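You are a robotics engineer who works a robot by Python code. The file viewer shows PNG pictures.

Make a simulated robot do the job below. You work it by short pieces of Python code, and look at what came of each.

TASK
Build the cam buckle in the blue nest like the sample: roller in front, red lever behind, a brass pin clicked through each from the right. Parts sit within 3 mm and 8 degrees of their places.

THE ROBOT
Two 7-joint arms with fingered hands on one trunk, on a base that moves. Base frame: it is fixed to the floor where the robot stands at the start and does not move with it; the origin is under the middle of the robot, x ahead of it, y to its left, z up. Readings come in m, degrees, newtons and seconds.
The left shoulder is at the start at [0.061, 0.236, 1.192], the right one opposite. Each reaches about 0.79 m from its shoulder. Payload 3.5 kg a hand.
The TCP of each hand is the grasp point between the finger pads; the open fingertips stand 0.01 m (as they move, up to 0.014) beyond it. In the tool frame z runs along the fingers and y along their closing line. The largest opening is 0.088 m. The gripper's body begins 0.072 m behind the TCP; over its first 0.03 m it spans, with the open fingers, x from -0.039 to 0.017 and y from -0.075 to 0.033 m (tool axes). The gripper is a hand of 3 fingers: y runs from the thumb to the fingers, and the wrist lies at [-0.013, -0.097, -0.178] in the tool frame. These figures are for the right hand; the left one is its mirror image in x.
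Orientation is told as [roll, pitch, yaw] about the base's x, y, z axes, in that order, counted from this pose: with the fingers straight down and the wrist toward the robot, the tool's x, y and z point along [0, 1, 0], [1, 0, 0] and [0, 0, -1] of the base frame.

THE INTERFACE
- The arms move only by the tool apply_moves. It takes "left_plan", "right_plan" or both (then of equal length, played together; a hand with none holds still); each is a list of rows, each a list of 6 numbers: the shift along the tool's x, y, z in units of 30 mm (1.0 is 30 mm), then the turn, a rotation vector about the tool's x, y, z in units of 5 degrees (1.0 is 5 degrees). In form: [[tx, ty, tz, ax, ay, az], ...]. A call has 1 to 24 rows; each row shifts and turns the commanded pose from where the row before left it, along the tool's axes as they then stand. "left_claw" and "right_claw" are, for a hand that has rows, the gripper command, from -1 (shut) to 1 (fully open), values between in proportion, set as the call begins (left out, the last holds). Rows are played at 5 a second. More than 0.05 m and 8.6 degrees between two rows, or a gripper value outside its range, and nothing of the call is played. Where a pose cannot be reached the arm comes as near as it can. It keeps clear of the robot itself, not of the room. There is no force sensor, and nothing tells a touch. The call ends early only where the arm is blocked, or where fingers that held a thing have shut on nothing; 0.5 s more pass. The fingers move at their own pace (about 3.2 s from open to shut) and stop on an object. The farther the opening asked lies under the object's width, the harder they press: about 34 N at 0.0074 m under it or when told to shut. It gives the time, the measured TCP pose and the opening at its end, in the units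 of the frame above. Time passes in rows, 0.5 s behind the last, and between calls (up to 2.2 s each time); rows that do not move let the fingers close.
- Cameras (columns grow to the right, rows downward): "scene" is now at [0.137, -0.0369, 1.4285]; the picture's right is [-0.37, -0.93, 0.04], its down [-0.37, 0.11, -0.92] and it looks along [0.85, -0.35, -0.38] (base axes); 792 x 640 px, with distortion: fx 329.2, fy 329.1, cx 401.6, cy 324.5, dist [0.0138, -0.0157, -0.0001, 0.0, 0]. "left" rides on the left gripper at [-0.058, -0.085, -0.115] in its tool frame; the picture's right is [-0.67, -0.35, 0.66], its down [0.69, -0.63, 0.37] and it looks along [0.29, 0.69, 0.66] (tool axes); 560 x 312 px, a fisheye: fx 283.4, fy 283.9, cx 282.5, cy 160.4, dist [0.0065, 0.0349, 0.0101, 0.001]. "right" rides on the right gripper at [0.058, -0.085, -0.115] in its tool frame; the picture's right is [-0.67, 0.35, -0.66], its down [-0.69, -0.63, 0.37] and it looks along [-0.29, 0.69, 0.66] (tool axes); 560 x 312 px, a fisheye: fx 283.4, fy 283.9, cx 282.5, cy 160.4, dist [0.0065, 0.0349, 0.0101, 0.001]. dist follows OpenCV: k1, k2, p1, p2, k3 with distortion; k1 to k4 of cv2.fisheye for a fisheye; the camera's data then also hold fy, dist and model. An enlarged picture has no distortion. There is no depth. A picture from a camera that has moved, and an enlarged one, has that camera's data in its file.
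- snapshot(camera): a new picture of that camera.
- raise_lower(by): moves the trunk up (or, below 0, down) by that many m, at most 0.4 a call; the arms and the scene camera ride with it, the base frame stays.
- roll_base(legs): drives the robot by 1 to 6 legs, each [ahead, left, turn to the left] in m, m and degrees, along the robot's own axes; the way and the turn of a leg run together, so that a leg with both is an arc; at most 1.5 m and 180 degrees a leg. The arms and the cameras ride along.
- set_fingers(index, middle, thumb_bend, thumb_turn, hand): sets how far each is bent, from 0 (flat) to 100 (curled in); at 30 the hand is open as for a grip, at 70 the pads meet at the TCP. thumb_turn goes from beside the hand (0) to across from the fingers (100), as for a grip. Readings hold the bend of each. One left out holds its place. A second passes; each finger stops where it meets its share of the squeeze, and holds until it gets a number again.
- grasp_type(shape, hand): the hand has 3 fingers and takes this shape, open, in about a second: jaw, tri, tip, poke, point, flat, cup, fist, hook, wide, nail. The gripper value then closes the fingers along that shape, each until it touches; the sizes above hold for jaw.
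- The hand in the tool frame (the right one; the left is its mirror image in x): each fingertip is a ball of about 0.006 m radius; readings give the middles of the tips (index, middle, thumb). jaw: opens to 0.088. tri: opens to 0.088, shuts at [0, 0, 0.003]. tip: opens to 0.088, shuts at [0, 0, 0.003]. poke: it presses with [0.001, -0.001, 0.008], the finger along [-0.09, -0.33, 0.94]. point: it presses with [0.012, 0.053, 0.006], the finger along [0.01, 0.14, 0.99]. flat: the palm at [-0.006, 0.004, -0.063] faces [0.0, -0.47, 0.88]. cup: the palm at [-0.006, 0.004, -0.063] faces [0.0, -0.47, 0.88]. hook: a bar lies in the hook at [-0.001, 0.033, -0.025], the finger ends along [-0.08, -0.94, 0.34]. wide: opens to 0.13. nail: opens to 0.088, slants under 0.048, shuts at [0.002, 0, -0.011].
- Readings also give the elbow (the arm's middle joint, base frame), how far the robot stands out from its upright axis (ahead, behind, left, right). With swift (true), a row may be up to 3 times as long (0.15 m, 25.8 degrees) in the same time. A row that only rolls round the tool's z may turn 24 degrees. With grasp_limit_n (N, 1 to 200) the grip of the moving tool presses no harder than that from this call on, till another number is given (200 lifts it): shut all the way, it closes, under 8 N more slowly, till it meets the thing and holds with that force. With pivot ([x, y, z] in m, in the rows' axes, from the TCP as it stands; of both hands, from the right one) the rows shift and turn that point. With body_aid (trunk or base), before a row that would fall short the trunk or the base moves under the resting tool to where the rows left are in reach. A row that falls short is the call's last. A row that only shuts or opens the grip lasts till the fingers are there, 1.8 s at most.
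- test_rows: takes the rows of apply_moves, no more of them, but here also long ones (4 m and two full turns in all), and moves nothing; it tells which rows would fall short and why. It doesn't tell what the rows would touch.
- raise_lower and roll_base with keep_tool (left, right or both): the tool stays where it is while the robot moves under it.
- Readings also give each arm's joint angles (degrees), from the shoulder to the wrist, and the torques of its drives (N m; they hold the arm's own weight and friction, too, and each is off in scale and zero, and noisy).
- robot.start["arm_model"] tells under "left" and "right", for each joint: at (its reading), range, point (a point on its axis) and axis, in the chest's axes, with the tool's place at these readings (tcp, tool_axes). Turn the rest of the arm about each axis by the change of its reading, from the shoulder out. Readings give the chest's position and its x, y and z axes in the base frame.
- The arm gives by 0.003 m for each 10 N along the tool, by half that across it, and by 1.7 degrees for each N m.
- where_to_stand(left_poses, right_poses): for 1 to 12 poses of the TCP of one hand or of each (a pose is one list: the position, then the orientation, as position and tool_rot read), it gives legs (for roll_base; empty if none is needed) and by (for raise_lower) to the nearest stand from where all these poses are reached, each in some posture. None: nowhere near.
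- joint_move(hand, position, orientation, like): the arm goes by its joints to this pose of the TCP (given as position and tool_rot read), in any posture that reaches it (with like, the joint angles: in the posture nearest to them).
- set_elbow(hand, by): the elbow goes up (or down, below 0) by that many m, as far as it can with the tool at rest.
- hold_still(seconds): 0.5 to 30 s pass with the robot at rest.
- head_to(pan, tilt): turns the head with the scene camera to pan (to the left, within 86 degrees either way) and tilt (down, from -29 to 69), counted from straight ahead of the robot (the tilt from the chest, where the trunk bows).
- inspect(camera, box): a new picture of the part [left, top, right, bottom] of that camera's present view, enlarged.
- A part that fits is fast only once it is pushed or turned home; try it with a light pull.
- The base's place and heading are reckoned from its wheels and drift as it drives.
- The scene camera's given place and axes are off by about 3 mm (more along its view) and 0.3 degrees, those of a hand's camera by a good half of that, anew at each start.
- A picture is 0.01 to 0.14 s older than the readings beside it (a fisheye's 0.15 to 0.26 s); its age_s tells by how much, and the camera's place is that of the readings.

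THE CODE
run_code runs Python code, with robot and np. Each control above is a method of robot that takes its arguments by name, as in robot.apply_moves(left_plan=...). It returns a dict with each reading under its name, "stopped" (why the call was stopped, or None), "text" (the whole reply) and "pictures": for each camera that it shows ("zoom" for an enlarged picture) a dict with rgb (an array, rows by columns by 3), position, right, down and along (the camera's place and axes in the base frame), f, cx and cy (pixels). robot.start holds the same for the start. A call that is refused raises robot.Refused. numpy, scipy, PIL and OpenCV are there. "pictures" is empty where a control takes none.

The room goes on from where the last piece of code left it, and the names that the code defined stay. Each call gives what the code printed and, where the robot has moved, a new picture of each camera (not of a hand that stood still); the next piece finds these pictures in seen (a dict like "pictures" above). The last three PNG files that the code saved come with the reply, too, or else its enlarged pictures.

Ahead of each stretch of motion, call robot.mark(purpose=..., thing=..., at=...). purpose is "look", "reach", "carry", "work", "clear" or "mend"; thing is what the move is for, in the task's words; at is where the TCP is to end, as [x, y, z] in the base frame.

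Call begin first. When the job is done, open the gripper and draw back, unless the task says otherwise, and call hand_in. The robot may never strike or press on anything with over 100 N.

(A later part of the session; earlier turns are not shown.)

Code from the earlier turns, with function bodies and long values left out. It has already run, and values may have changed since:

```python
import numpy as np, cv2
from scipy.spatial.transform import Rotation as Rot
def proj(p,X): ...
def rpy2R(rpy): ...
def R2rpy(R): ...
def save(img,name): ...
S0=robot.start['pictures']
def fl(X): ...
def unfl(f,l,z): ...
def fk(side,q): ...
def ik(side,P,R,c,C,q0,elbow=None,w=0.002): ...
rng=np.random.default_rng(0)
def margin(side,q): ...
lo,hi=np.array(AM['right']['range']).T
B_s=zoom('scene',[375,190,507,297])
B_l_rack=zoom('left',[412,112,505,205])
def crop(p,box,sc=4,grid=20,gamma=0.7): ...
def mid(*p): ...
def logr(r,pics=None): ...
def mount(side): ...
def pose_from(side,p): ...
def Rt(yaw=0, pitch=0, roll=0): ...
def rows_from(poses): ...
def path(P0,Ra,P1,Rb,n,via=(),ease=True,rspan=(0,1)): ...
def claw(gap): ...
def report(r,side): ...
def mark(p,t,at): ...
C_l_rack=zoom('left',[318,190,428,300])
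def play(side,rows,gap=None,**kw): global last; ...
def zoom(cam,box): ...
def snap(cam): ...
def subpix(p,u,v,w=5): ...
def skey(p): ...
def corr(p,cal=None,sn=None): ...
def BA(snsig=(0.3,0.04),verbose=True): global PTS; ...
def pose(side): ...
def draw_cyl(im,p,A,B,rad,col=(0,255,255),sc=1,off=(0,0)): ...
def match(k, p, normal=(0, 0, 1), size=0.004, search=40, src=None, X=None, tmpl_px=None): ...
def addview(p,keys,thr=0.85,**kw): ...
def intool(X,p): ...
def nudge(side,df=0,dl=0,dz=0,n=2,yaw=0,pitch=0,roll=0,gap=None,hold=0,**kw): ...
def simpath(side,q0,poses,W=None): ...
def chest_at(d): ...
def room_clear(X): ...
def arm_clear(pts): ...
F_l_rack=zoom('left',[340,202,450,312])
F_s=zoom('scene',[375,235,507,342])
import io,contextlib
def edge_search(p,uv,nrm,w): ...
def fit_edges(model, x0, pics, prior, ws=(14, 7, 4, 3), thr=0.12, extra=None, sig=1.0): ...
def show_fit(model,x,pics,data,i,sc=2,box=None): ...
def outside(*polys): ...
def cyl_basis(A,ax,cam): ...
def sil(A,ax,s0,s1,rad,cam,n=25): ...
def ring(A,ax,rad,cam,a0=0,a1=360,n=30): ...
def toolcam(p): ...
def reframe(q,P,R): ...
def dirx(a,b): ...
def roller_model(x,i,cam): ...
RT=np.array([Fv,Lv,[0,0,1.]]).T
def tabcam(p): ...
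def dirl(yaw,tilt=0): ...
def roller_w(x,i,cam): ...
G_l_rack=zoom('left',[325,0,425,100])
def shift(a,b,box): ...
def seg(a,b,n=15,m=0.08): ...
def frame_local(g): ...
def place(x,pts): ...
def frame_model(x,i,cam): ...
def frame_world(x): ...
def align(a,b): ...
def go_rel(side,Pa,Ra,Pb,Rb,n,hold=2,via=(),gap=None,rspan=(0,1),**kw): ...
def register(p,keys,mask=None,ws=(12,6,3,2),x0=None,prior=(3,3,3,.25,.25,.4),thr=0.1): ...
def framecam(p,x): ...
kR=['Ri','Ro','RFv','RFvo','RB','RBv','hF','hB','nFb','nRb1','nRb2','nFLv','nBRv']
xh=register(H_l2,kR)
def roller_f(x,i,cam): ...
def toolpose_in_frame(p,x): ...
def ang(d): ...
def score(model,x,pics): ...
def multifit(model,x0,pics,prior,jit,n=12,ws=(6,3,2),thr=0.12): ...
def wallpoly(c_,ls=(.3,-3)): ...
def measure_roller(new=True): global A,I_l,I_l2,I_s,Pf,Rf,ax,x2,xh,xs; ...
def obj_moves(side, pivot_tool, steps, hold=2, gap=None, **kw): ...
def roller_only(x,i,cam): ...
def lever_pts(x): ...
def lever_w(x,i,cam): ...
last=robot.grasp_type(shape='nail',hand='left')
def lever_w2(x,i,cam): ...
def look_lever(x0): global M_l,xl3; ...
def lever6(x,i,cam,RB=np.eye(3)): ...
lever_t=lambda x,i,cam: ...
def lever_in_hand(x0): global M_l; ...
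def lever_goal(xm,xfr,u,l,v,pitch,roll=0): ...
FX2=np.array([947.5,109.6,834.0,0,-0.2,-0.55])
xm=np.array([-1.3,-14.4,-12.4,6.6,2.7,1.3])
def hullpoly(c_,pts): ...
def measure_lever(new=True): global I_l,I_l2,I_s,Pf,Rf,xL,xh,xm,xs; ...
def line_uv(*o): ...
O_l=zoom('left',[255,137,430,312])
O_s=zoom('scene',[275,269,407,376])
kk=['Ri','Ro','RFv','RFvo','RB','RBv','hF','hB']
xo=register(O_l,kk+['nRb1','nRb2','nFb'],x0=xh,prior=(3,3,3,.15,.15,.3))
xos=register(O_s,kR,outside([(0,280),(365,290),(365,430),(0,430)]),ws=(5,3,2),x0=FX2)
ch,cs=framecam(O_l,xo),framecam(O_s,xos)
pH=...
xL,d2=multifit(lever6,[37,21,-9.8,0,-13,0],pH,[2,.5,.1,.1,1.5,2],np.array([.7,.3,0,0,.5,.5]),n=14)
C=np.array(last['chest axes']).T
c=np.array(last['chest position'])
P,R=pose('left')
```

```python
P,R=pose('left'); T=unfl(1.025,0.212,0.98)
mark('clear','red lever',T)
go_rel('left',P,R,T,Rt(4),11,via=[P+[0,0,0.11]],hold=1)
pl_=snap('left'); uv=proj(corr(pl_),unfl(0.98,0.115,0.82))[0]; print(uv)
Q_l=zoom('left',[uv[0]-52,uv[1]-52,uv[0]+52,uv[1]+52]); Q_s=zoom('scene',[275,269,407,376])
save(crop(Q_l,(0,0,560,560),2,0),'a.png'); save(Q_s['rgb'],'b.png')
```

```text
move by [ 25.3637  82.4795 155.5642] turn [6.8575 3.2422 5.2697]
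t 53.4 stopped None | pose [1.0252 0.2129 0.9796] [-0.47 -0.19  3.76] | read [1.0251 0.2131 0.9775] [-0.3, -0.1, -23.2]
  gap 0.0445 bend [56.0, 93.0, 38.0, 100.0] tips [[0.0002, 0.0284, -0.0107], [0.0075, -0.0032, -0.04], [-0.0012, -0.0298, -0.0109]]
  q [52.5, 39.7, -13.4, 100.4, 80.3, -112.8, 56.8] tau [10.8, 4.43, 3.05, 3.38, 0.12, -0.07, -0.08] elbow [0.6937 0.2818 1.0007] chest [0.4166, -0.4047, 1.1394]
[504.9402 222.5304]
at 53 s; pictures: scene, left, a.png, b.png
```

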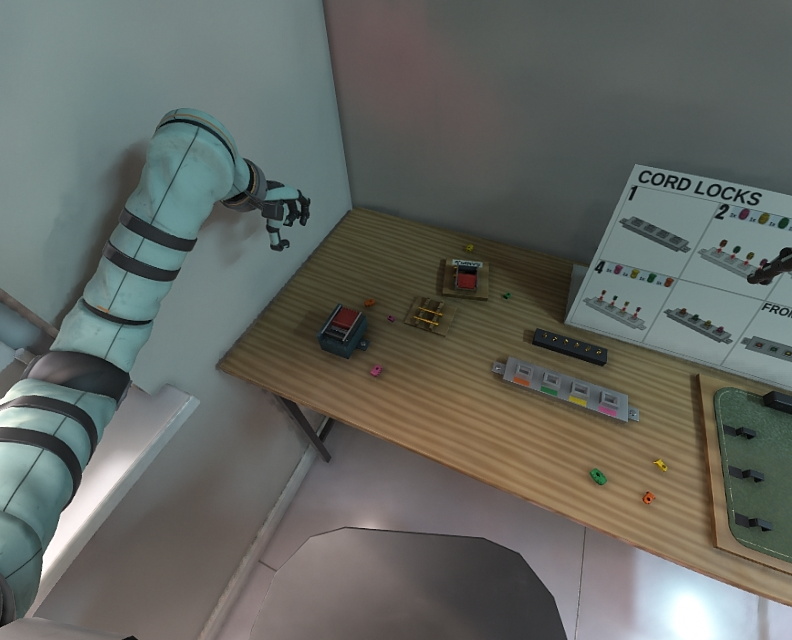

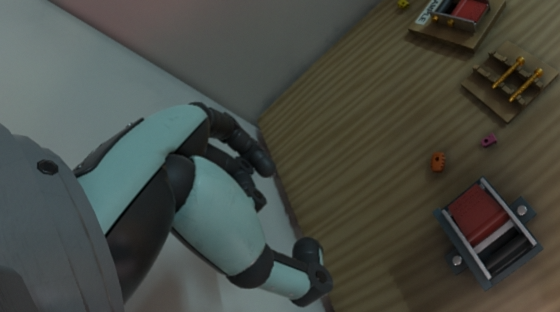

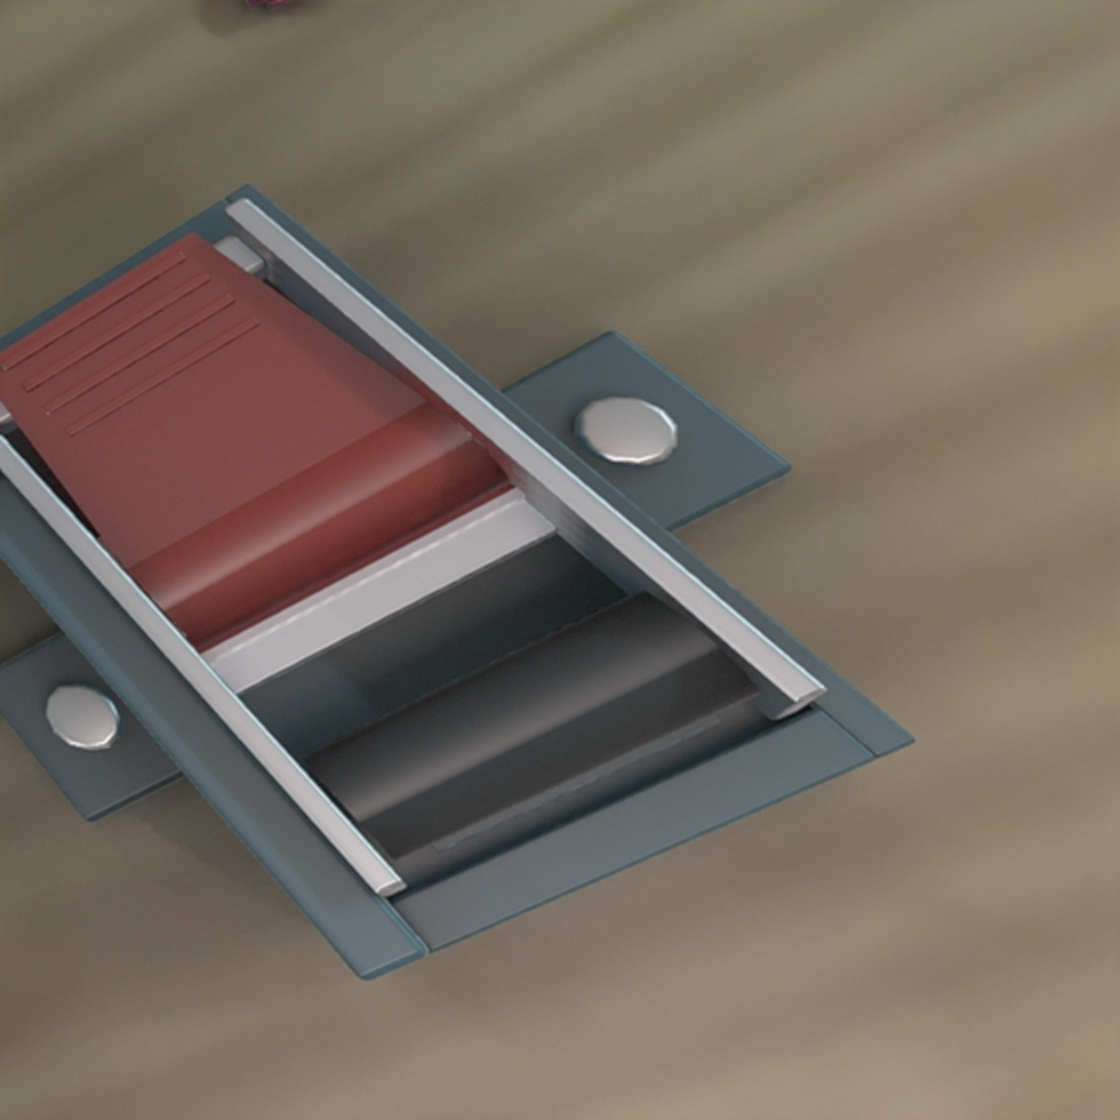

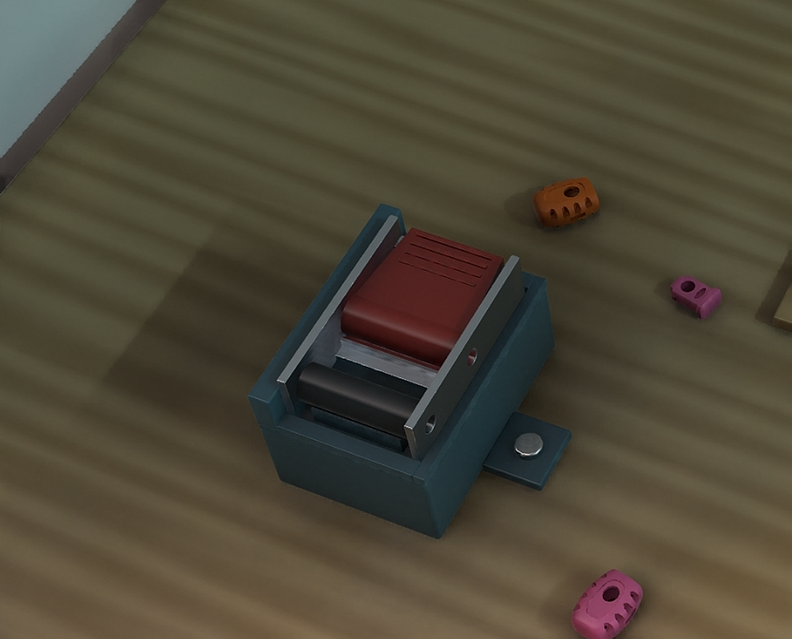

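```python
_fl=frame_local
def frame_local(g):
    d=_fl(g); W,t,Lf=g[:3]
    d['RF']=seg((0,0,0),(0,-t,0),5,.25); d['LF']=seg((0,W,0),(0,W+t,0),5,.25)
    return d
kT=['Ri','Ro','Li','Lo','RB','LB','RF','LF']
Q_l=zoom('left',[428,170,552,294])
xq=register(Q_l,kT,x0=FX2,prior=(3,3,3,.15,.15,.3),ws=(14,7,3,2)); i1=register.show(1.25)
xqs=register(Q_s,kR+['Li','Lo','LB','LFv'],ws=(5,3,2),x0=FX2)
cq,cqs=framecam(Q_l,xq),framecam(Q_s,xqs)
pH=[(cq,outside(wallpoly(cq,(41.8,45)))),(cqs,outside(wallpoly(cqs)))]
xL,d2=multifit(lever6,[37.3,21,-9.9,0,-16,0],pH,[2,.5,1,.1,1.5,2],np.array([.5,.3,.3,0,.5,.5]),n=10,ws=(4,3,2))
xR,d3=multifit(roller_only,[9.2,0.6,-9.9,0,0,6.55],pH,[2,.01,1,2,.05,.1],np.array([.4,0,.3,.3,0,0]),n=6,ws=(4,3,2),thr=0.08)
save(np.hstack([i1,show_fit(lever6,xL,pH,d2,0,1.25)]),'a.png')
# pin: tip point, yaw, tilt | shaft r, tip r, cone length, shaft length, head r, head length
def pin_geom(T_,ax,g,cam):
    rs,rt,lc,ls,rh,lh=np.array(g)*1e-3
    out=sil(T_,-ax,lc+0.001,ls-0.002,rs,cam,30)+sil(T_,-ax,ls+0.0005,ls+lh-0.0015,rh,cam,6)
    a=sil(T_,-ax,0,0,rt,cam,1); b=sil(T_,-ax,lc,lc,rs,cam,1)
    out+=[seg(a[k][0],b[k][0],6,0.15) for k in(0,1)]
    front=(cam-T_)@ax>0
    out.append(ring(T_,ax,rt,cam,*((130,230) if front else (-50,50)),5))
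    Hn=T_-ax*ls; out.append(ring(Hn,ax,rh,cam,-75,75,14))
    He=T_-ax*(ls+lh); out.append(ring(He,ax,rh-0.0008,cam,*((-55,55) if (cam-He)@ax>0 else (125,235)),12))
    return out
def pin_full(x,i,cam): return pin_geom(x[:3]*1e-3,dirl(x[3],x[4]),x[5:11],cam)
pp=[(tabcam(p),None) for p in (B_l_rack,C_l_rack,F_l_rack,G_l_rack,B_s,F_s)]
xp1,dp1=fit_edges(pin_full,[1100.1,16.4,797.7,-0.5,0,2.5,1,4,48,5,6],pp,[2,2,2,2,1,.5,.5,2,3,1,2],ws=(8,4,3,2))
xp2,dp2=fit_edges(pin_full,np.r_[1073.9,16.5,xp1[2:]],pp,[2,2,2,2,1,.5,.5,2,3,1,2],ws=(8,4,3,2))
save(np.hstack([show_fit(pin_full,xp1,pp,dp1,0,1.25),show_fit(pin_full,xp1,pp,dp1,1,1.25)]),'b.png')
P,R=pose('right'); print(fl(P),R2rpy(R))
T=unfl(1.074,-0.012,0.84)
rows=rows_from(path(P,R,T,Rt(-0.5),20,via=[T+[0,0,0.15]]))
rows2=rows_from([(T,Rt(-0.5)),(unfl(1.074,-0.012,0.80),Rt(-0.5)),(unfl(0.957,0.07,0.85),Rt(-0.5)),(unfl(0.957,0.10,0.826),Rt(-0.5))])
print(robot.test_rows(right_plan=rows+rows2)['text'])
```

```text
fit [948.54 110.33 834.92   0.02  -0.23  -0.49] sd [0.13 0.06 0.32 0.15 0.16 0.07] n 140 med 0.26
fit [947.54 109.54 834.24   0.03   0.32  -0.3 ] sd [0.24 0.2  0.4  0.09 0.14 0.07] n 278 med 0.13
best 84.4 [ 37.84  21.11  -9.78  -0.03 -14.87   0.21]
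best 59.6 [ 9.03  0.6  -9.94  0.43  0.    6.46]
fit [1099.88   16.62  798.15    0.      0.7     2.43   -0.22    7.73   47.25    4.82    5.65] sd [0.06 0.07 0.1  0.09 0.17 0.02 0.12 0.34 0.08 0.03 0.05] n 690 med 0.53
fit [1073.6    16.96  798.16   -0.08    0.6     2.45   -0.84    9.62   47.39    4.86    5.61] sd [0.05 0.09 0.1  0.08 0.17 0.01 0.14 0.43 0.1  0.03 0.05] n 666 med 0.64
[ 1.0445 -0.4209  1.0558] [ 0.3432 -0.0055 -8.6427]
every row is in reach
right fingertips at the last pose, as now bent (base frame): [[0.943, -0.362, 0.821], [0.937, -0.375, 0.82], [0.853, -0.321, 0.822]]
at 53 s; pictures: scene, a.png, b.png
```

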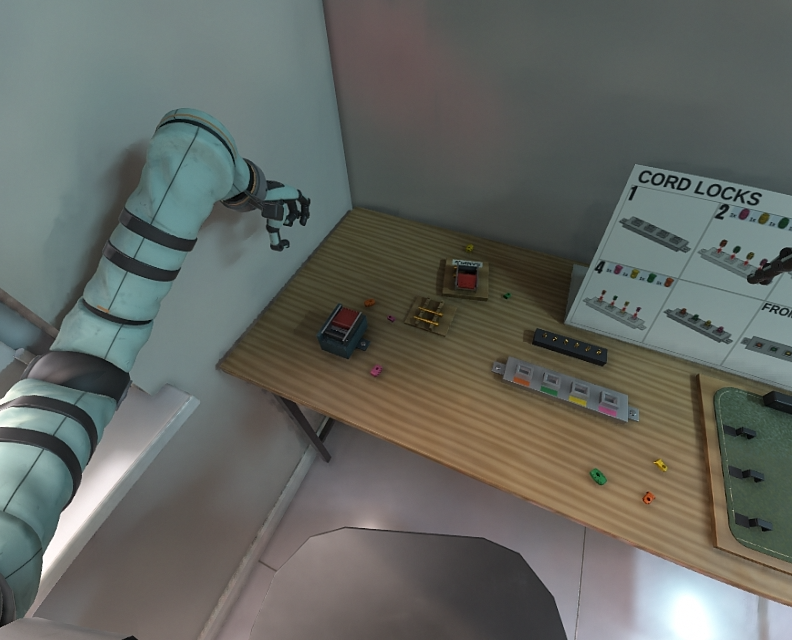

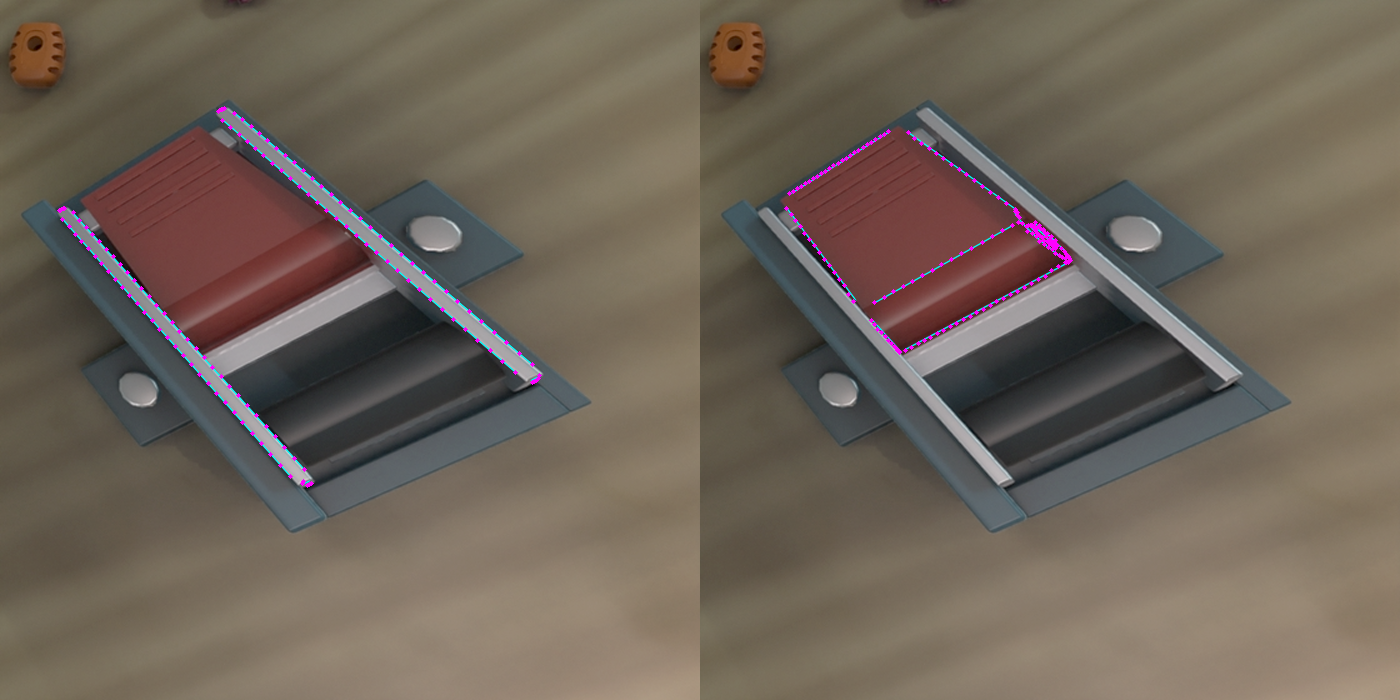

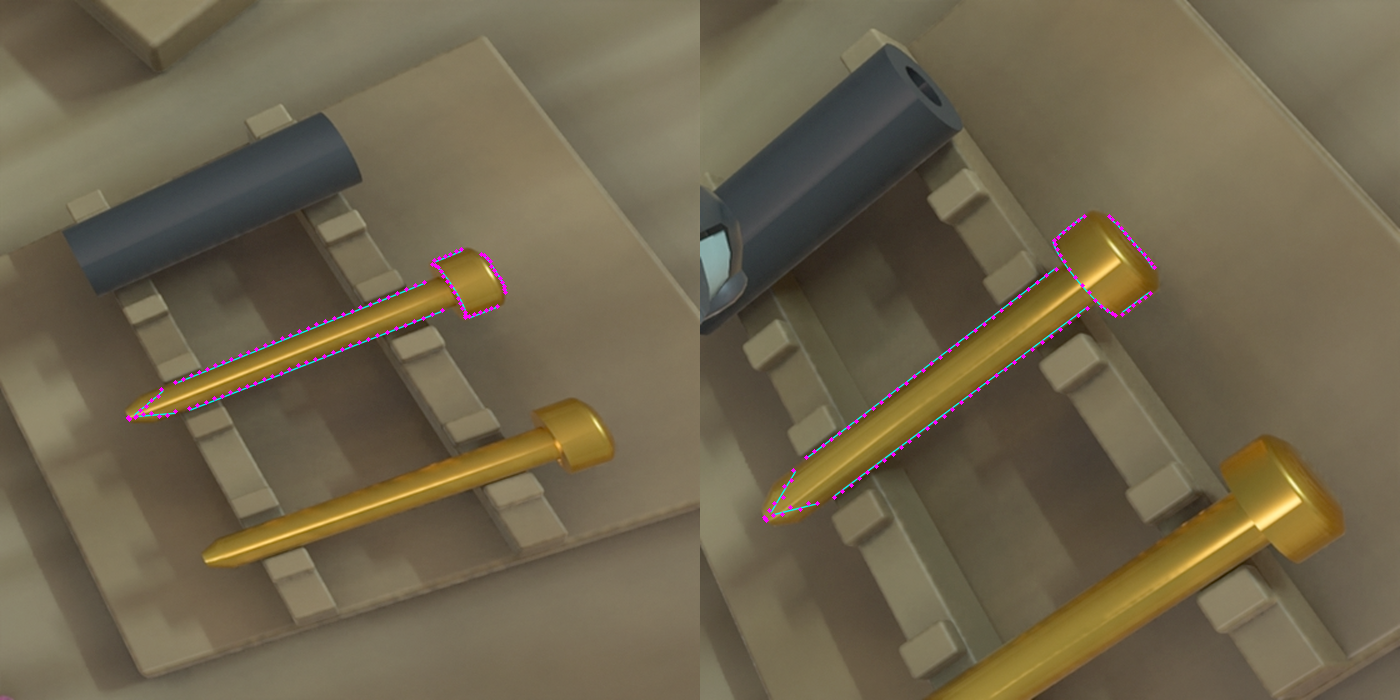

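```python
PG=[2.47,1.1,4.2,47.4,4.9,5.8]
T=unfl(1.0735,-0.0336,0.832)
mark('reach','brass pin',T)
last=robot.grasp_type(shape='tip',hand='right'); logr(last,{'right':snap('right')}); report(last,'right')
P,R=pose('right')
rows=rows_from(path(P,R,T,Rt(-0.2),22,via=[T+[0,0,0.15]]))+[[0.]*6]*2
t_=robot.test_rows(right_plan=rows); print(t_['text'])
if 'every row is in reach' in t_['text']:
    play('right',rows,gap=0.016)
    R1_state=last
    R1_r=zoom('right',[170,165,317,312]); R1_l=zoom('left',[440,0,560,120]); R1_s=zoom('scene',[375,235,507,342])
    save(crop(R1_r,(0,0,560,560),2,40),'a.png'); save(crop(R1_l,(0,0,560,560),2,40),'b.png'); save(R1_s['rgb'],'c.png')
```

```text
t 54.3 stopped None | pose [ 1.0446 -0.4206  1.0554] [ 0.33 -0.   18.39] | read [ 1.0446 -0.4199  1.0541] [0.3, 0.0, -8.5]
  gap 0.0858 bend [31.0, 90.0, 30.0, 97.0] tips [[-0.0003, 0.0478, 0.0018], [-0.0084, -0.0035, -0.0341], [-0.0001, -0.0502, 0.0006]]
  q [-17.6, 93.8, 42.5, 126.4, -121.1, 83.1, -166.9] tau [4.26, 8.7, 5.54, -0.8, -0.19, -0.11, 0.01] elbow [ 0.7662 -0.6733  1.1716] chest [0.4166, -0.4047, 1.1394]
right hand would fall short: row 10, 11, 12, 13, 14, 15, 16, 17, 18, 19, 20 (row 10: joint 1, 2 at its end (1 is at the shoulder); short by 0.038 m and 1.0 degrees; another posture of the arm reaches the last pose; with body_aid the robot looks for a place from which the rows are in reach)
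right fingertips at the last pose, as now bent (base frame): [[0.983, -0.538, 0.828], [0.934, -0.522, 0.865], [0.896, -0.494, 0.829]]
at 54 s; pictures: scene
```

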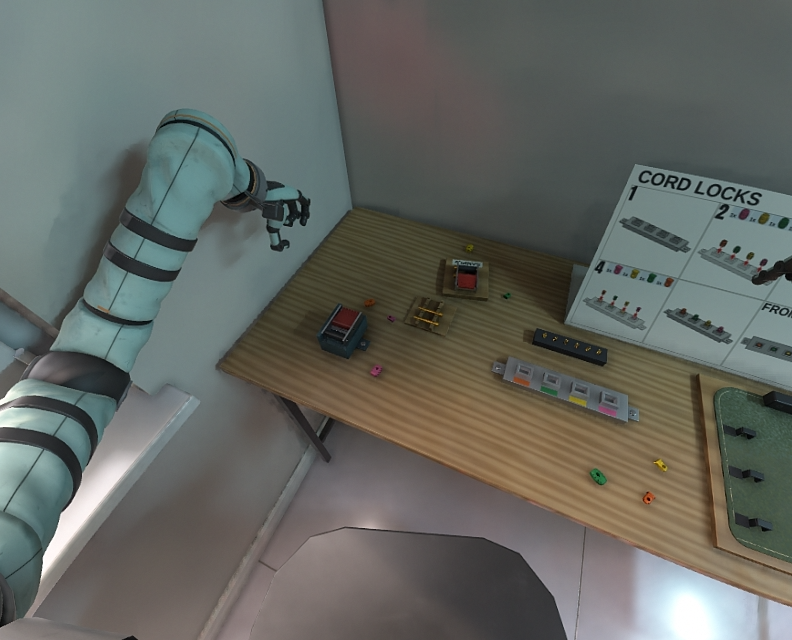

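```python
C=np.array(last['chest axes']).T; c=np.array(last['chest position']); q0=np.array(last['right_joint angles'])
Th=unfl(1.0735,-0.0336,0.875); sols=[]
for i in range(70):
    q,e,pts=ik('right',Th,Rt(-0.2),c,C,rng.uniform(lo,hi),w=0.005)
    if e<0.5 and margin('right',q)>10 and all(np.abs(q-s_).max()>8 for s_ in sols): sols.append(q)
for q in sorted(sols,key=lambda q:(q[5]>0,q[0])):
    tr=np.array([fl(C@fk('right',q0+(q-q0)*t)[0]+c) for t in np.linspace(0,1,40)])
    el=np.array([fl(C@fk('right',q0+(q-q0)*t)[2][3]+c) for t in np.linspace(0,1,40)])
    d=tr[-1]-tr[0]; d/=np.linalg.norm(d); dev=np.linalg.norm(np.cross(tr-tr[0],d),axis=1).max()
    pp=path(Th,Rt(),unfl(1.0735,-0.0336,0.80),Rt(),15)+path(unfl(1.0735,-0.0336,0.80),Rt(),unfl(0.957,0.10,0.826),Rt(),40)
    o=simpath('right',q,pp)
    print(q.round(0),'dev',dev.round(2),'max f',tr[:,0].max().round(2),'min z',tr[:,2].min().round(2),'elbow',el[-1].round(2),'| at nest',o[-1][0].round(0),round(min(margin('right',x[0]) for x in o)),o[-1][1].round(2))
```

```text
[  48.   -4.  -21.   90.   28. -127.   92.] dev 0.22 max f 1.25 min z 0.87 elbow [ 0.84 -0.26  0.91] | at nest [  51.  -21.  -34.   68.   16. -120.  108.] 2 [ 0.78 -0.18  0.94]
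[  55.   10.  -35.   91.   50. -130.  111.] dev 0.22 max f 1.27 min z 0.87 elbow [ 0.9  -0.3   0.94] | at nest [  59.  -12.  -47.   69.   38. -125.  123.] 11 [ 0.83 -0.19  0.95]
[  63.   20.  -48.   91.   63. -126.  122.] dev 0.22 max f 1.27 min z 0.87 elbow [ 0.94 -0.32  0.99] | at nest [  67.   -7.  -57.   69.   52. -125.  132.] 16 [ 0.86 -0.2   0.98]
[  82.   31.  -74.   92.   76. -109.  133.] dev 0.22 max f 1.25 min z 0.87 elbow [ 0.98 -0.33  1.08] | at nest [  83.   -0.  -77.   70.   73. -114.  143.] 23 [ 0.9  -0.19  1.05]
[ 102.   31. -101.   92.   84.  -86.  137.] dev 0.2 max f 1.19 min z 0.87 elbow [ 0.98 -0.3   1.18] | at nest [101.   0. -99.  70.  89. -95. 147.] 23 [ 0.91 -0.17  1.12]
[ 113.   28. -116.   92.   87.  -73.  138.] dev 0.19 max f 1.14 min z 0.87 elbow [ 0.96 -0.28  1.23] | at nest [ 109.   -2. -110.   70.   96.  -83.  146.] 21 [ 0.89 -0.15  1.16]
[ 119.   24. -124.   91.   89.  -64.  139.] dev 0.19 max f 1.12 min z 0.86 elbow [ 0.95 -0.26  1.25] | at nest [ 114.   -4. -117.   69.  101.  -76.  145.] 19 [ 0.88 -0.14  1.18]
[  99.   32.  -97.   92. -151.   90.  -97.] dev 0.07 max f 1.09 min z 0.86 elbow [ 0.98 -0.31  1.17] | at nest [  98.    1.  -97.   70. -152.   97.  -93.] 8 [ 0.91 -0.17  1.12]
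[ 125.   19. -133.   91. -116.   54.  -70.] dev 0.14 max f 1.07 min z 0.83 elbow [ 0.93 -0.23  1.27] | at nest [ 120.   -8. -125.   69. -110.   67.  -74.] 11 [ 0.86 -0.13  1.2 ]
at 54 s; pictures: none, as the robot has not moved
```

```python
Th=unfl(1.0735,-0.0336,0.885)
qk,e,pts=ik('right',Th,Rt(-0.2),c,C,[109,29,-111,92,-137,77,-86],w=0.02); print(qk.round(0),e)
mark('reach','brass pin',T)
last=robot.joint_move(hand='right',position=[float(x) for x in Th],orientation=[0.,0.,-27.2],like=[float(x) for x in qk]); logr(last,{'right':snap('right')}); report(last,'right')
R0_r=zoom('right',[150,190,272,312]); R0_rs=zoom('right',[130,60,260,190]); R0_state=last
R0_f1=zoom('right',[255,105,348,198]); R0_f2=zoom('right',[190,219,283,312]); R0_s=zoom('scene',[375,215,507,322]); R0_l=zoom('left',[420,0,560,140])
save(np.hstack([R0_r['rgb'],R0_rs['rgb']]),'a.png'); save(R0_s['rgb'],'b.png'); save(crop(R0_l,(0,0,560,560),1.5,0),'c.png')
```

```text
[ 111.   30. -111.   92. -137.   78.  -86.] 0.0001654813601819062
t 58.3 stopped None | pose [ 1.0734 -0.0342  0.8862] [ 0.05  0.15 -0.05] | read [ 1.0725 -0.0337  0.8867] [0.0, 0.2, -27.2]
  gap 0.0858 bend [31.0, 93.0, 30.0, 97.0] tips [[-0.0003, 0.0478, 0.0018], [-0.0074, -0.0031, -0.0402], [-0.0001, -0.0502, 0.0006]]
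  q [111.8, 29.9, -111.5, 93.7, -136.3, 77.1, -84.8] tau [14.59, 4.56, 4.81, -1.45, -0.22, 0.2, -0.02] elbow [ 0.9686 -0.2888  1.2223] chest [0.4188, -0.4043, 1.1416]
at 58 s; pictures: scene, right, a.png, b.png, c.png
```

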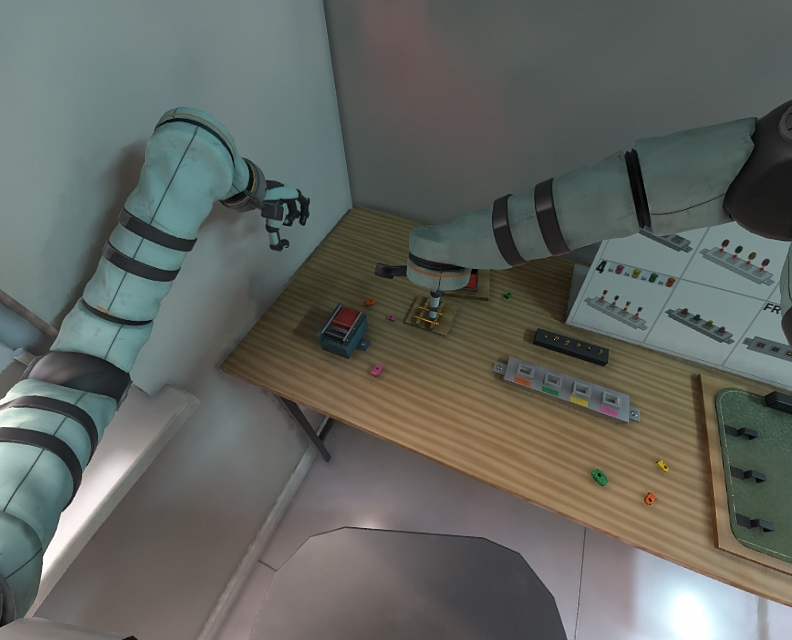

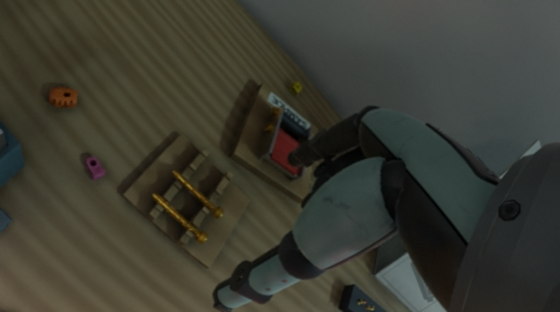

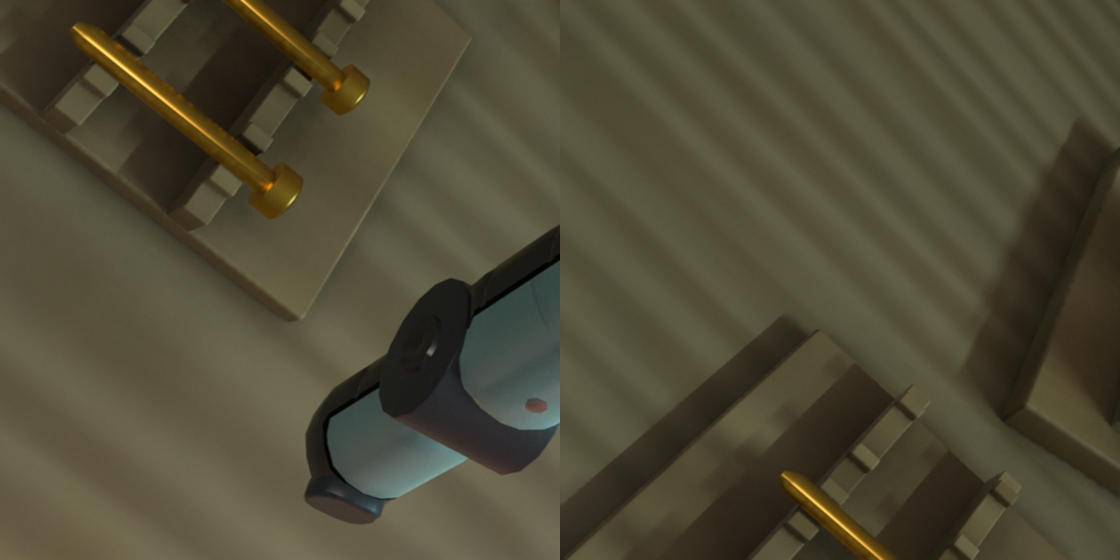

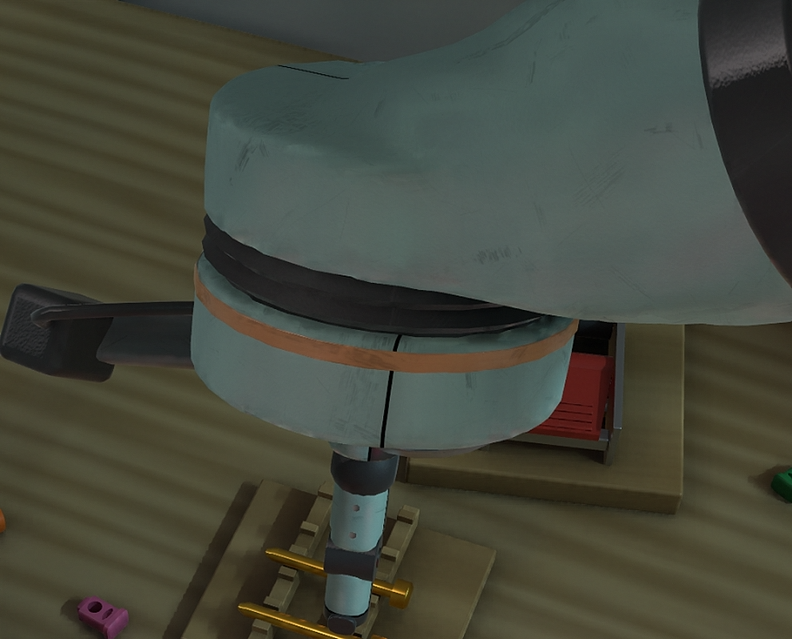

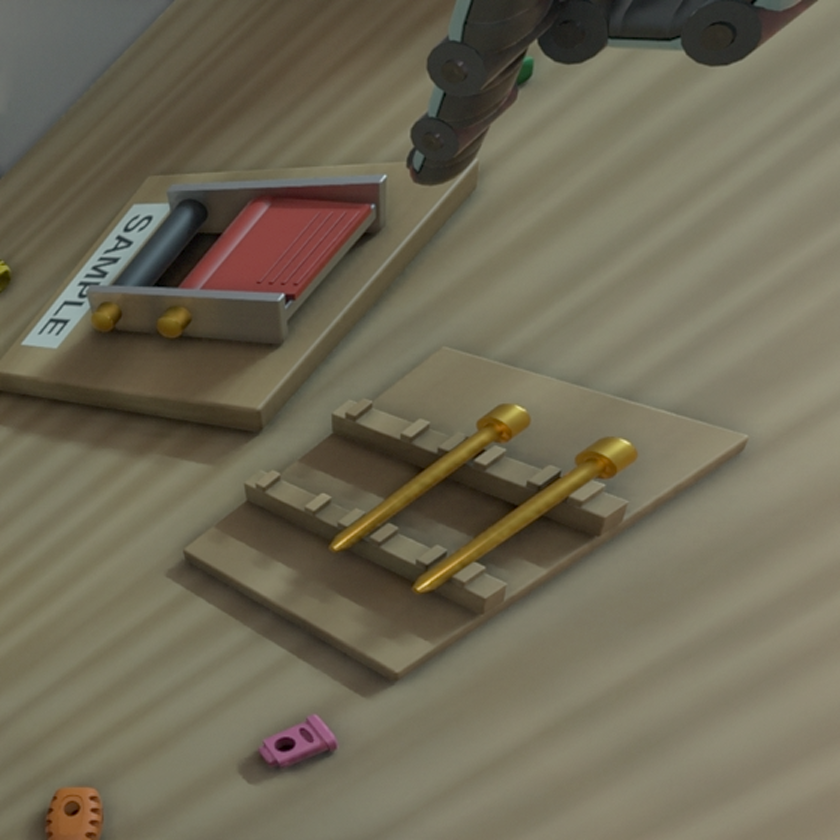

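```python
R0_r=zoom('right',[130,145,245,260])
def pin5(x,i,cam): return pin_geom(x[:3]*1e-3,dirl(x[3],x[4]),PG,cam)
def two_pins(x,i,cam):
    Rm=Rot.from_euler('xyz',x[3:6],degrees=True); c_=np.array([1087,-10,798.]); out=[]
    for tp in ([1099.9,16.7,798.0],[1073.7,16.9,798.0]):
        out+=pin_geom((c_+x[:3]+Rm.apply(np.array(tp)-c_))*1e-3,Rm.apply(dirl(-0.05,0.2)),PG,cam)
    return out
pp=[(tabcam(R0_r),None)]
xt,dt=multifit(two_pins,np.zeros(6),pp,[2,2,2,.2,.2,.3],np.array([1,1,1,0,0,0]),n=16,ws=(10,5,3,2))
i1=show_fit(two_pins,xt,pp,dt,0,1.25)
P,R=pose('right'); T=unfl(1.0735+xt[0]*1e-3,-0.0334+xt[1]*1e-3,0.822+xt[2]*1e-3)
go_rel('right',P,R,T,Rt(-0.1),12,gap=0.016)
R1_state=last
R1_r=zoom('right',[165,120,325,280]); R1_l=zoom('left',[450,20,560,130]); R1_s=zoom('scene',[375,250,507,357]); R1_f=zoom('right',[215,165,308,258])
save(crop(R1_r,(0,0,560,560),2,40),'a.png'); save(crop(R1_l,(0,0,560,560),2,40),'b.png'); save(crop(R1_s,(180,200,520,540),3,20),'c.png')
```

```text
best 79.1 [ 1.15 -1.75  2.3   0.87 -1.05  0.23]
move by [  1.2186  -0.8989 -61.8861] turn [-0.0516 -0.1518 -0.0543]
t 61.2 stopped None | pose [ 1.0734 -0.0341  0.8238] [ 0.06  0.21 -0.1 ] | read [ 1.0737 -0.0347  0.8238] [0.0, 0.2, -27.2]
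  gap 0.0149 bend [63.0, 93.0, 64.0, 100.0] tips [[0.0007, 0.0126, 0.0037], [-0.0074, -0.0031, -0.0402], [-0.0002, -0.014, 0.0032]]
  q [105.0, 25.5, -114.1, 88.7, -141.3, 74.1, -80.2] tau [14.86, 4.35, 4.54, -0.96, -0.3, 0.2, 0.02] elbow [ 0.9698 -0.2784  1.1811] chest [0.4188, -0.4043, 1.1416]
at 61 s; pictures: scene, right, a.png, b.png, c.png
```

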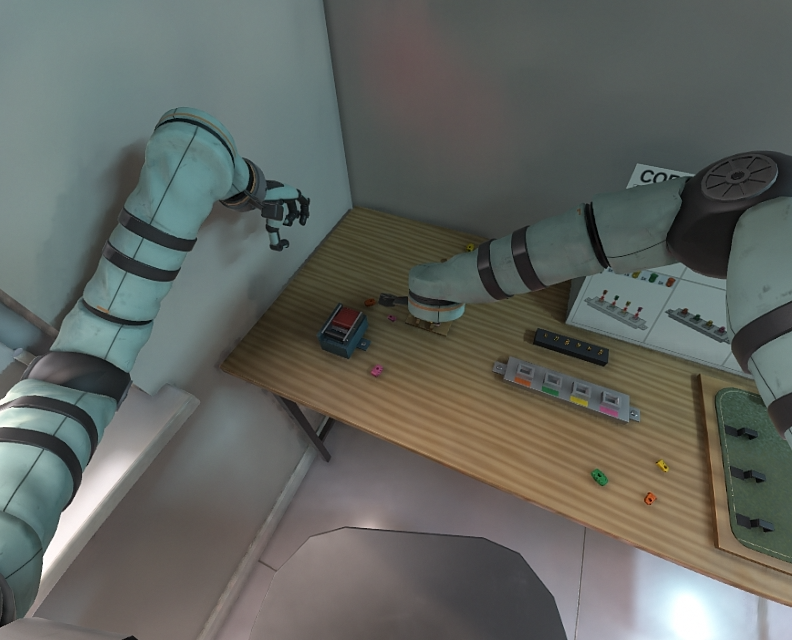

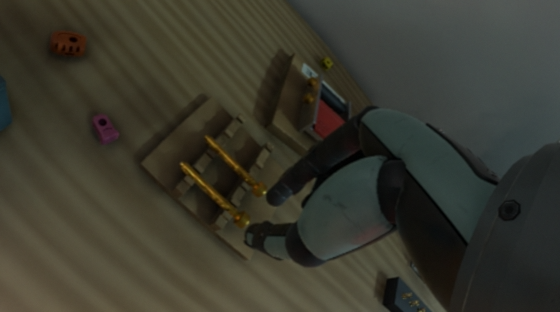

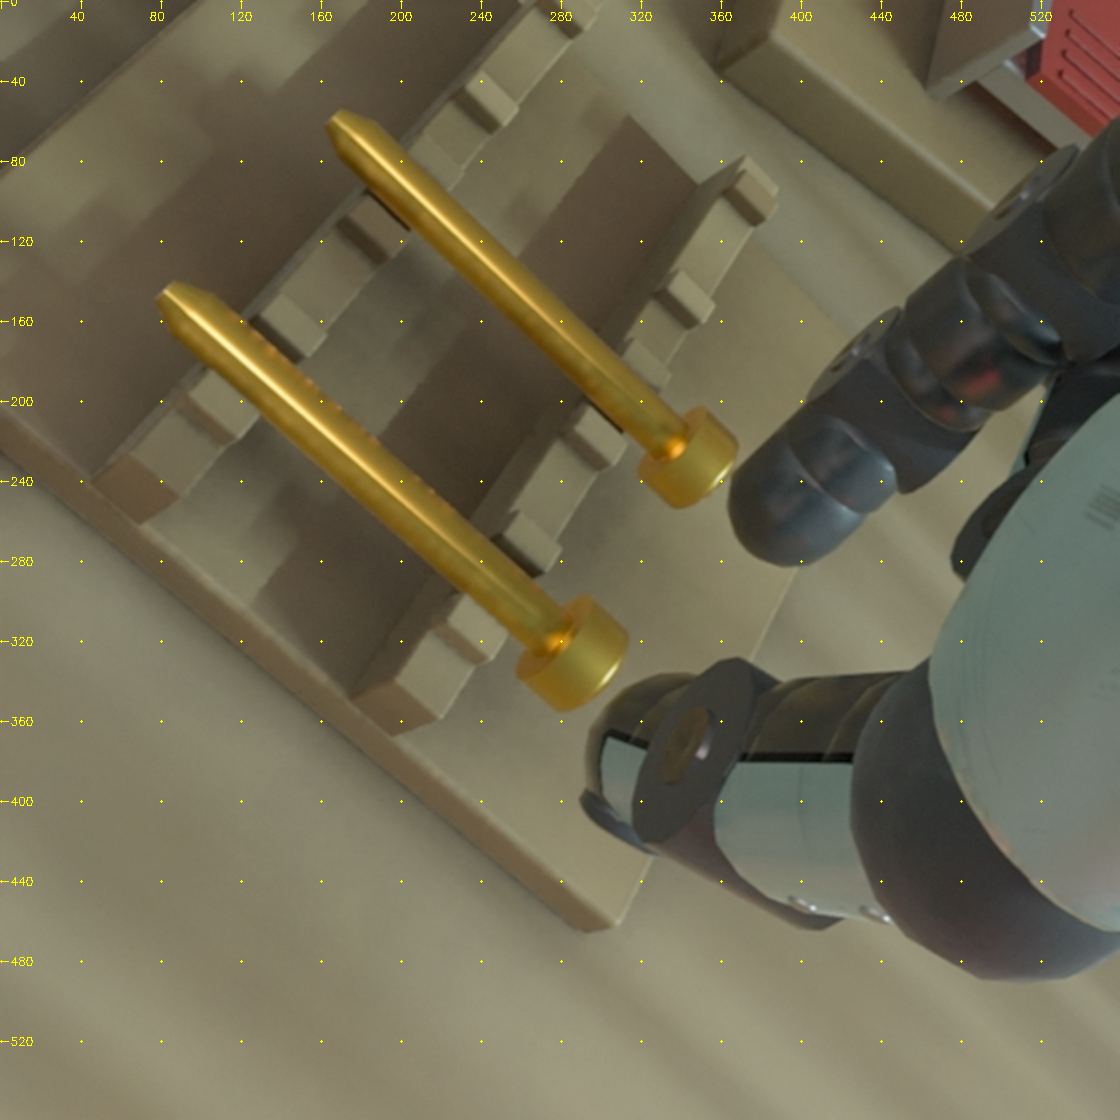

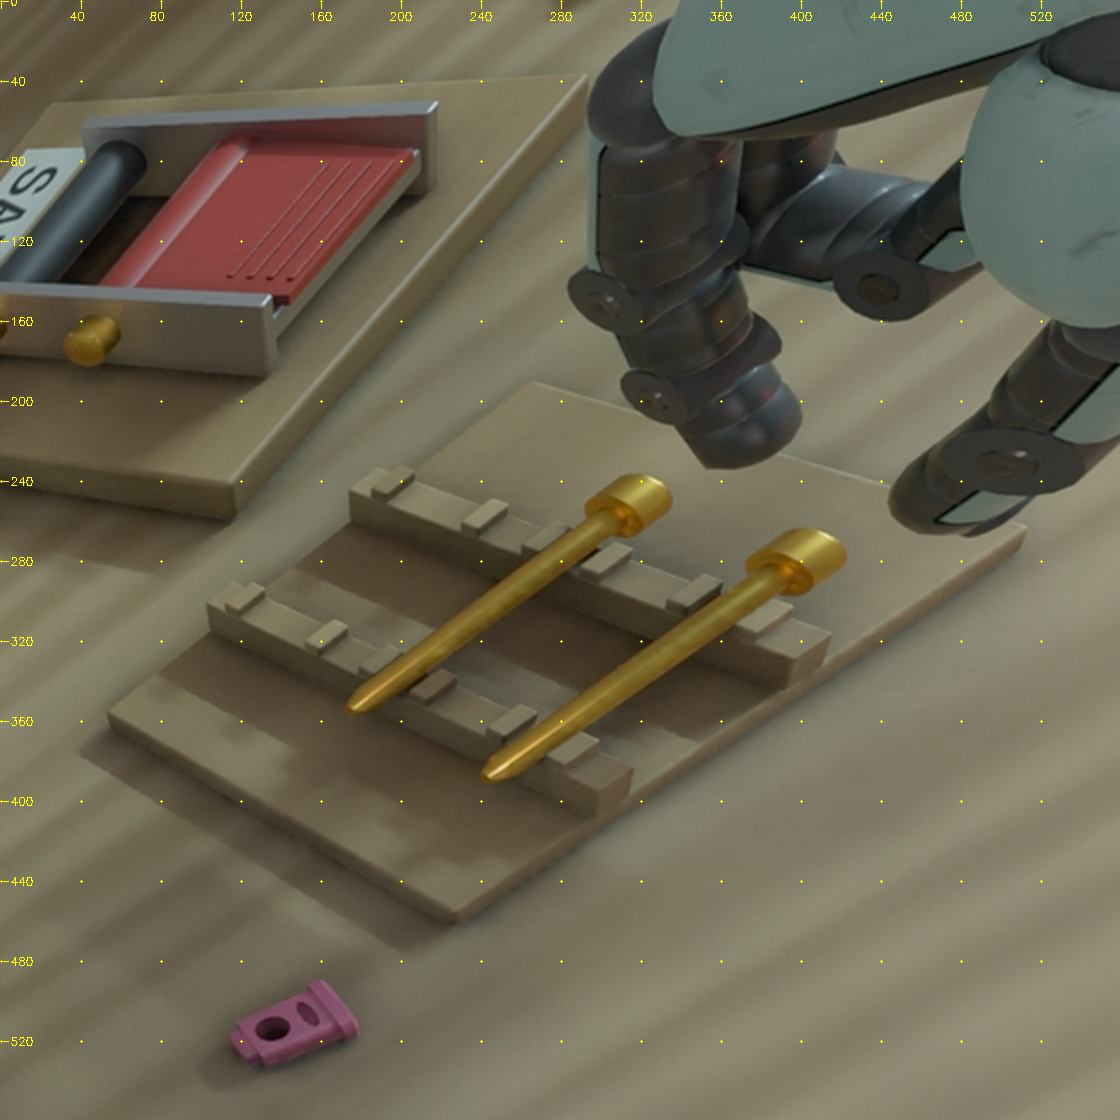

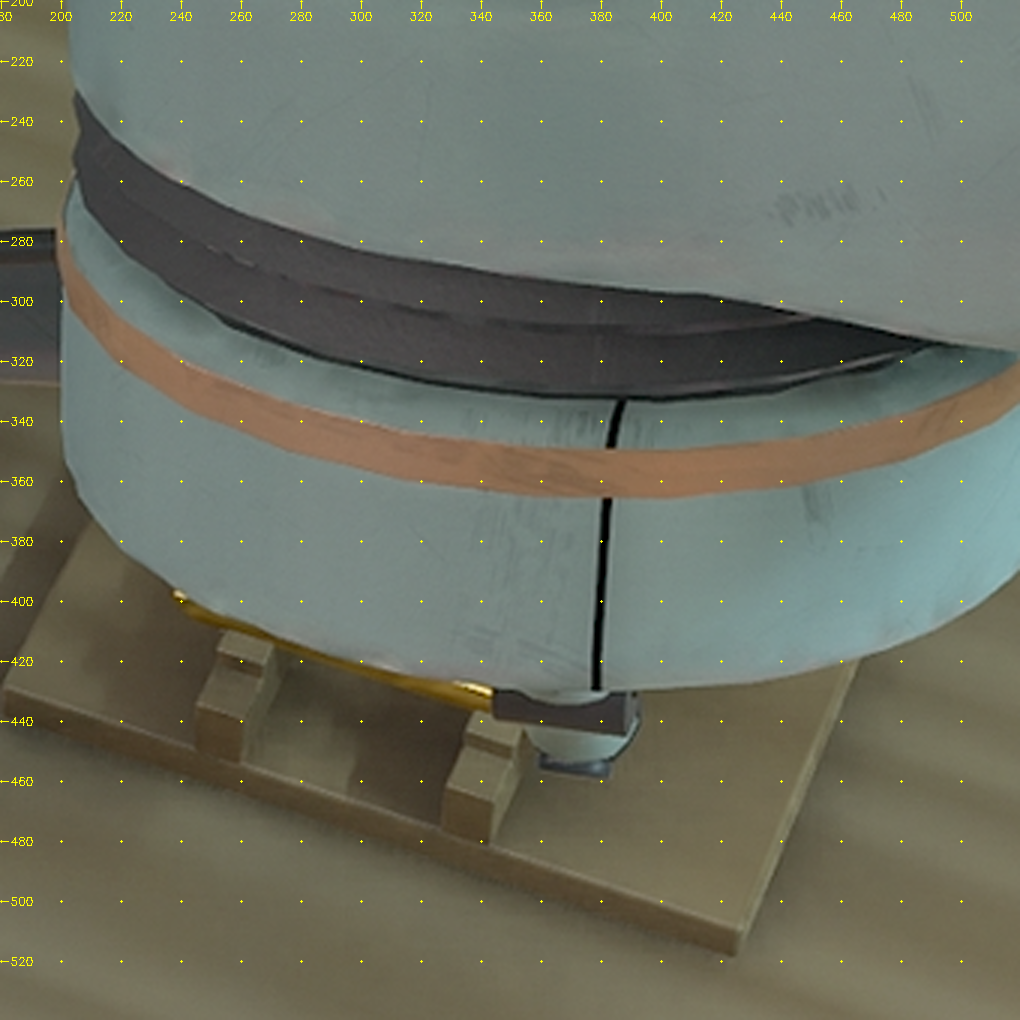

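```python
def brass(p):
    q=dict(p); a=p['rgb'].astype(np.float32)
    m=np.maximum(np.clip((a[...,0]-1.9*a[...,2])/20,0,1)*(a[...,1]>0.55*a[...,0]),np.clip((a[...,0]-150)/30,0,1)*(a[...,0]-a[...,2]>45))
    m=cv2.morphologyEx(m.astype(np.float32),cv2.MORPH_CLOSE,np.ones((3,3)))
    q['_g']=cv2.GaussianBlur(np.dstack([m]*3)*2,(0,0),1.0); return q
def fit_brass(model,x0,pics,prior,ws=(20,10,5)):
    x0=np.array(x0,float); prior=np.array(prior,float)
    with contextlib.redirect_stdout(io.StringIO()):
        x,d=fit_edges(model,x0,[(brass(p),m) for p,m in pics],prior,ws=ws,thr=0.4)
    return fit_edges(model,x,pics,prior*1e3,ws=(3,2),extra=lambda x:(x-x0)/prior)
pp=[(tabcam(p),None) for p in (B_l_rack,C_l_rack,F_l_rack,G_l_rack,B_s,F_s)]
xp1,dp1=fit_brass(pin_full,[1100.1,16.6,797.9,0,0]+PG,pp,[2,2,2,2,1,.5,.2,.5,3,1,2],ws=(6,4))
xp2,dp2=fit_brass(pin_full,[1073.7,16.8,797.9,0,0]+PG,pp,[2,2,2,2,1,.5,.2,.5,3,1,2],ws=(6,4))
PG=list((xp1[5:]+xp2[5:])/2)
PC=np.array([1087,-10,798.])
def two_pins(x,i,cam,which=(0,1)):
    Rm=Rot.from_euler('xyz',x[3:6],degrees=True); out=[]
    for k in which:
        xp=(xp1,xp2)[k]; out+=pin_geom((PC+x[:3]+Rm.apply(xp[:3]-PC))*1e-3,Rm.apply(dirl(xp[3],xp[4])),PG,cam)
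    return out
def rackcam(p,which=(0,1),mask=None,x0=np.zeros(6)):
    pp=[(tabcam(p),mask)]; m=lambda x,i,cam: two_pins(x,i,cam,which)
    x,d=fit_brass(m,x0,pp,[2,2,2,.12,.12,.2]); rackcam.im=show_fit(m,x,pp,d,0,1.25); rackcam.x=x
    Rm=Rot.from_euler('xyz',x[3:6],degrees=True).as_matrix(); O=(PC+x[:3]-Rm@PC)*1e-3
    rackcam.T=(RT@O,RT@Rm)
    return reframe(tabcam(p),O,Rm)
cr=rackcam(R1_r); i1=rackcam.im; Tr=rackcam.T; cl=rackcam(R1_l); i2=rackcam.im
save(np.hstack([i1,i2]),'a.png')
def ball_arc(X,rad,c_,a0,a1,n=20):
    cam=c_['position']; d=X-cam; D=np.linalg.norm(d); d/=D; a=c_['right']-d*(c_['right']@d); a/=np.linalg.norm(a); b=np.cross(d,a)
    t=np.radians(np.linspace(a0,a1,n)); rr=rad*D/np.sqrt(D*D-rad*rad); return X+rr*(np.outer(np.cos(t),a)+np.outer(np.sin(t),b))
P,R=pose_from('right',R1_r); Pk,Rk=Tr[1].T@(P-Tr[0]),Tr[1].T@R
pics=[(cr,None),(cl,None)]; ims=[]
for nm,t,arcs,r0 in [('index',last['right_fingertips'][0],[(45,210),(-20,140)],5.9),('thumb',last['right_fingertips'][2],[(170,285),(80,240)],6.6)]:
    m=lambda x,i,cam:[ball_arc(x[:3]*1e-3,x[3]*1e-3,pics[i][0],*arcs[i])]
    x0=np.r_[(Pk+Rk@np.array(t))*1e3,r0]; print(nm,'by reading',x0.round(2))
    x,d=fit_edges(m,x0,pics,[2,2,2,.5],ws=(10,6,3,2)); print('  in tool',Rk.T@(x[:3]-Pk*1e3))
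    ims.append(np.hstack([show_fit(m,x,pics,d,0,2,(260,200,480,440)),show_fit(m,x,pics,d,1,2,(320,120,540,360))]))
save(np.vstack(ims),'b.png')
Hd=xp2[:3]-dirl(xp2[3],xp2[4])*(PG[3]+PG[5]/2-0.2); print('head middle',Hd,'tool pose',Pk*1e3)
```

```text
fit [1100.05   16.34  797.81   -0.22    0.2     2.42    1.02    2.91   47.      4.82    5.59] sd [0.05 0.07 0.09 0.08 0.16 0.02 0.09 0.17 0.08 0.03 0.05] n 690 med 0.49
fit [1073.77   16.59  798.03   -0.3     0.44    2.43    0.86    3.03   47.06    4.87    5.59] sd [0.04 0.07 0.08 0.06 0.15 0.02 0.1  0.18 0.08 0.03 0.05] n 660 med 0.55
fit [0.31 1.12 1.87 0.   0.06 0.09] sd [0.11 0.05 0.15 0.1  0.12 0.08] n 230 med 0.36
fit [ 0.7   0.38 -0.9   0.7  -0.43  0.22] sd [0.31 0.38 0.63 0.34 0.3  0.15] n 230 med 0.34
index by reading [1085.63  -34.56  818.16    5.9 ]
fit [1086.75  -35.43  819.34    5.68] sd [0.22 0.19 0.35 0.1 ] n 40 med 0.17
  in tool [-0.173  13.7234  2.5138]
thumb by reading [1059.03  -35.37  818.73    6.6 ]
fit [1058.56  -36.43  819.86    7.05] sd [0.19 0.21 0.29 0.15] n 40 med 0.29
  in tool [ -1.2661 -14.4672   2.068 ]
head middle [1073.5015  -33.0383  797.6486] tool pose [1073.0352  -35.2178  821.8908]
at 61 s; pictures: a.png, b.png
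```

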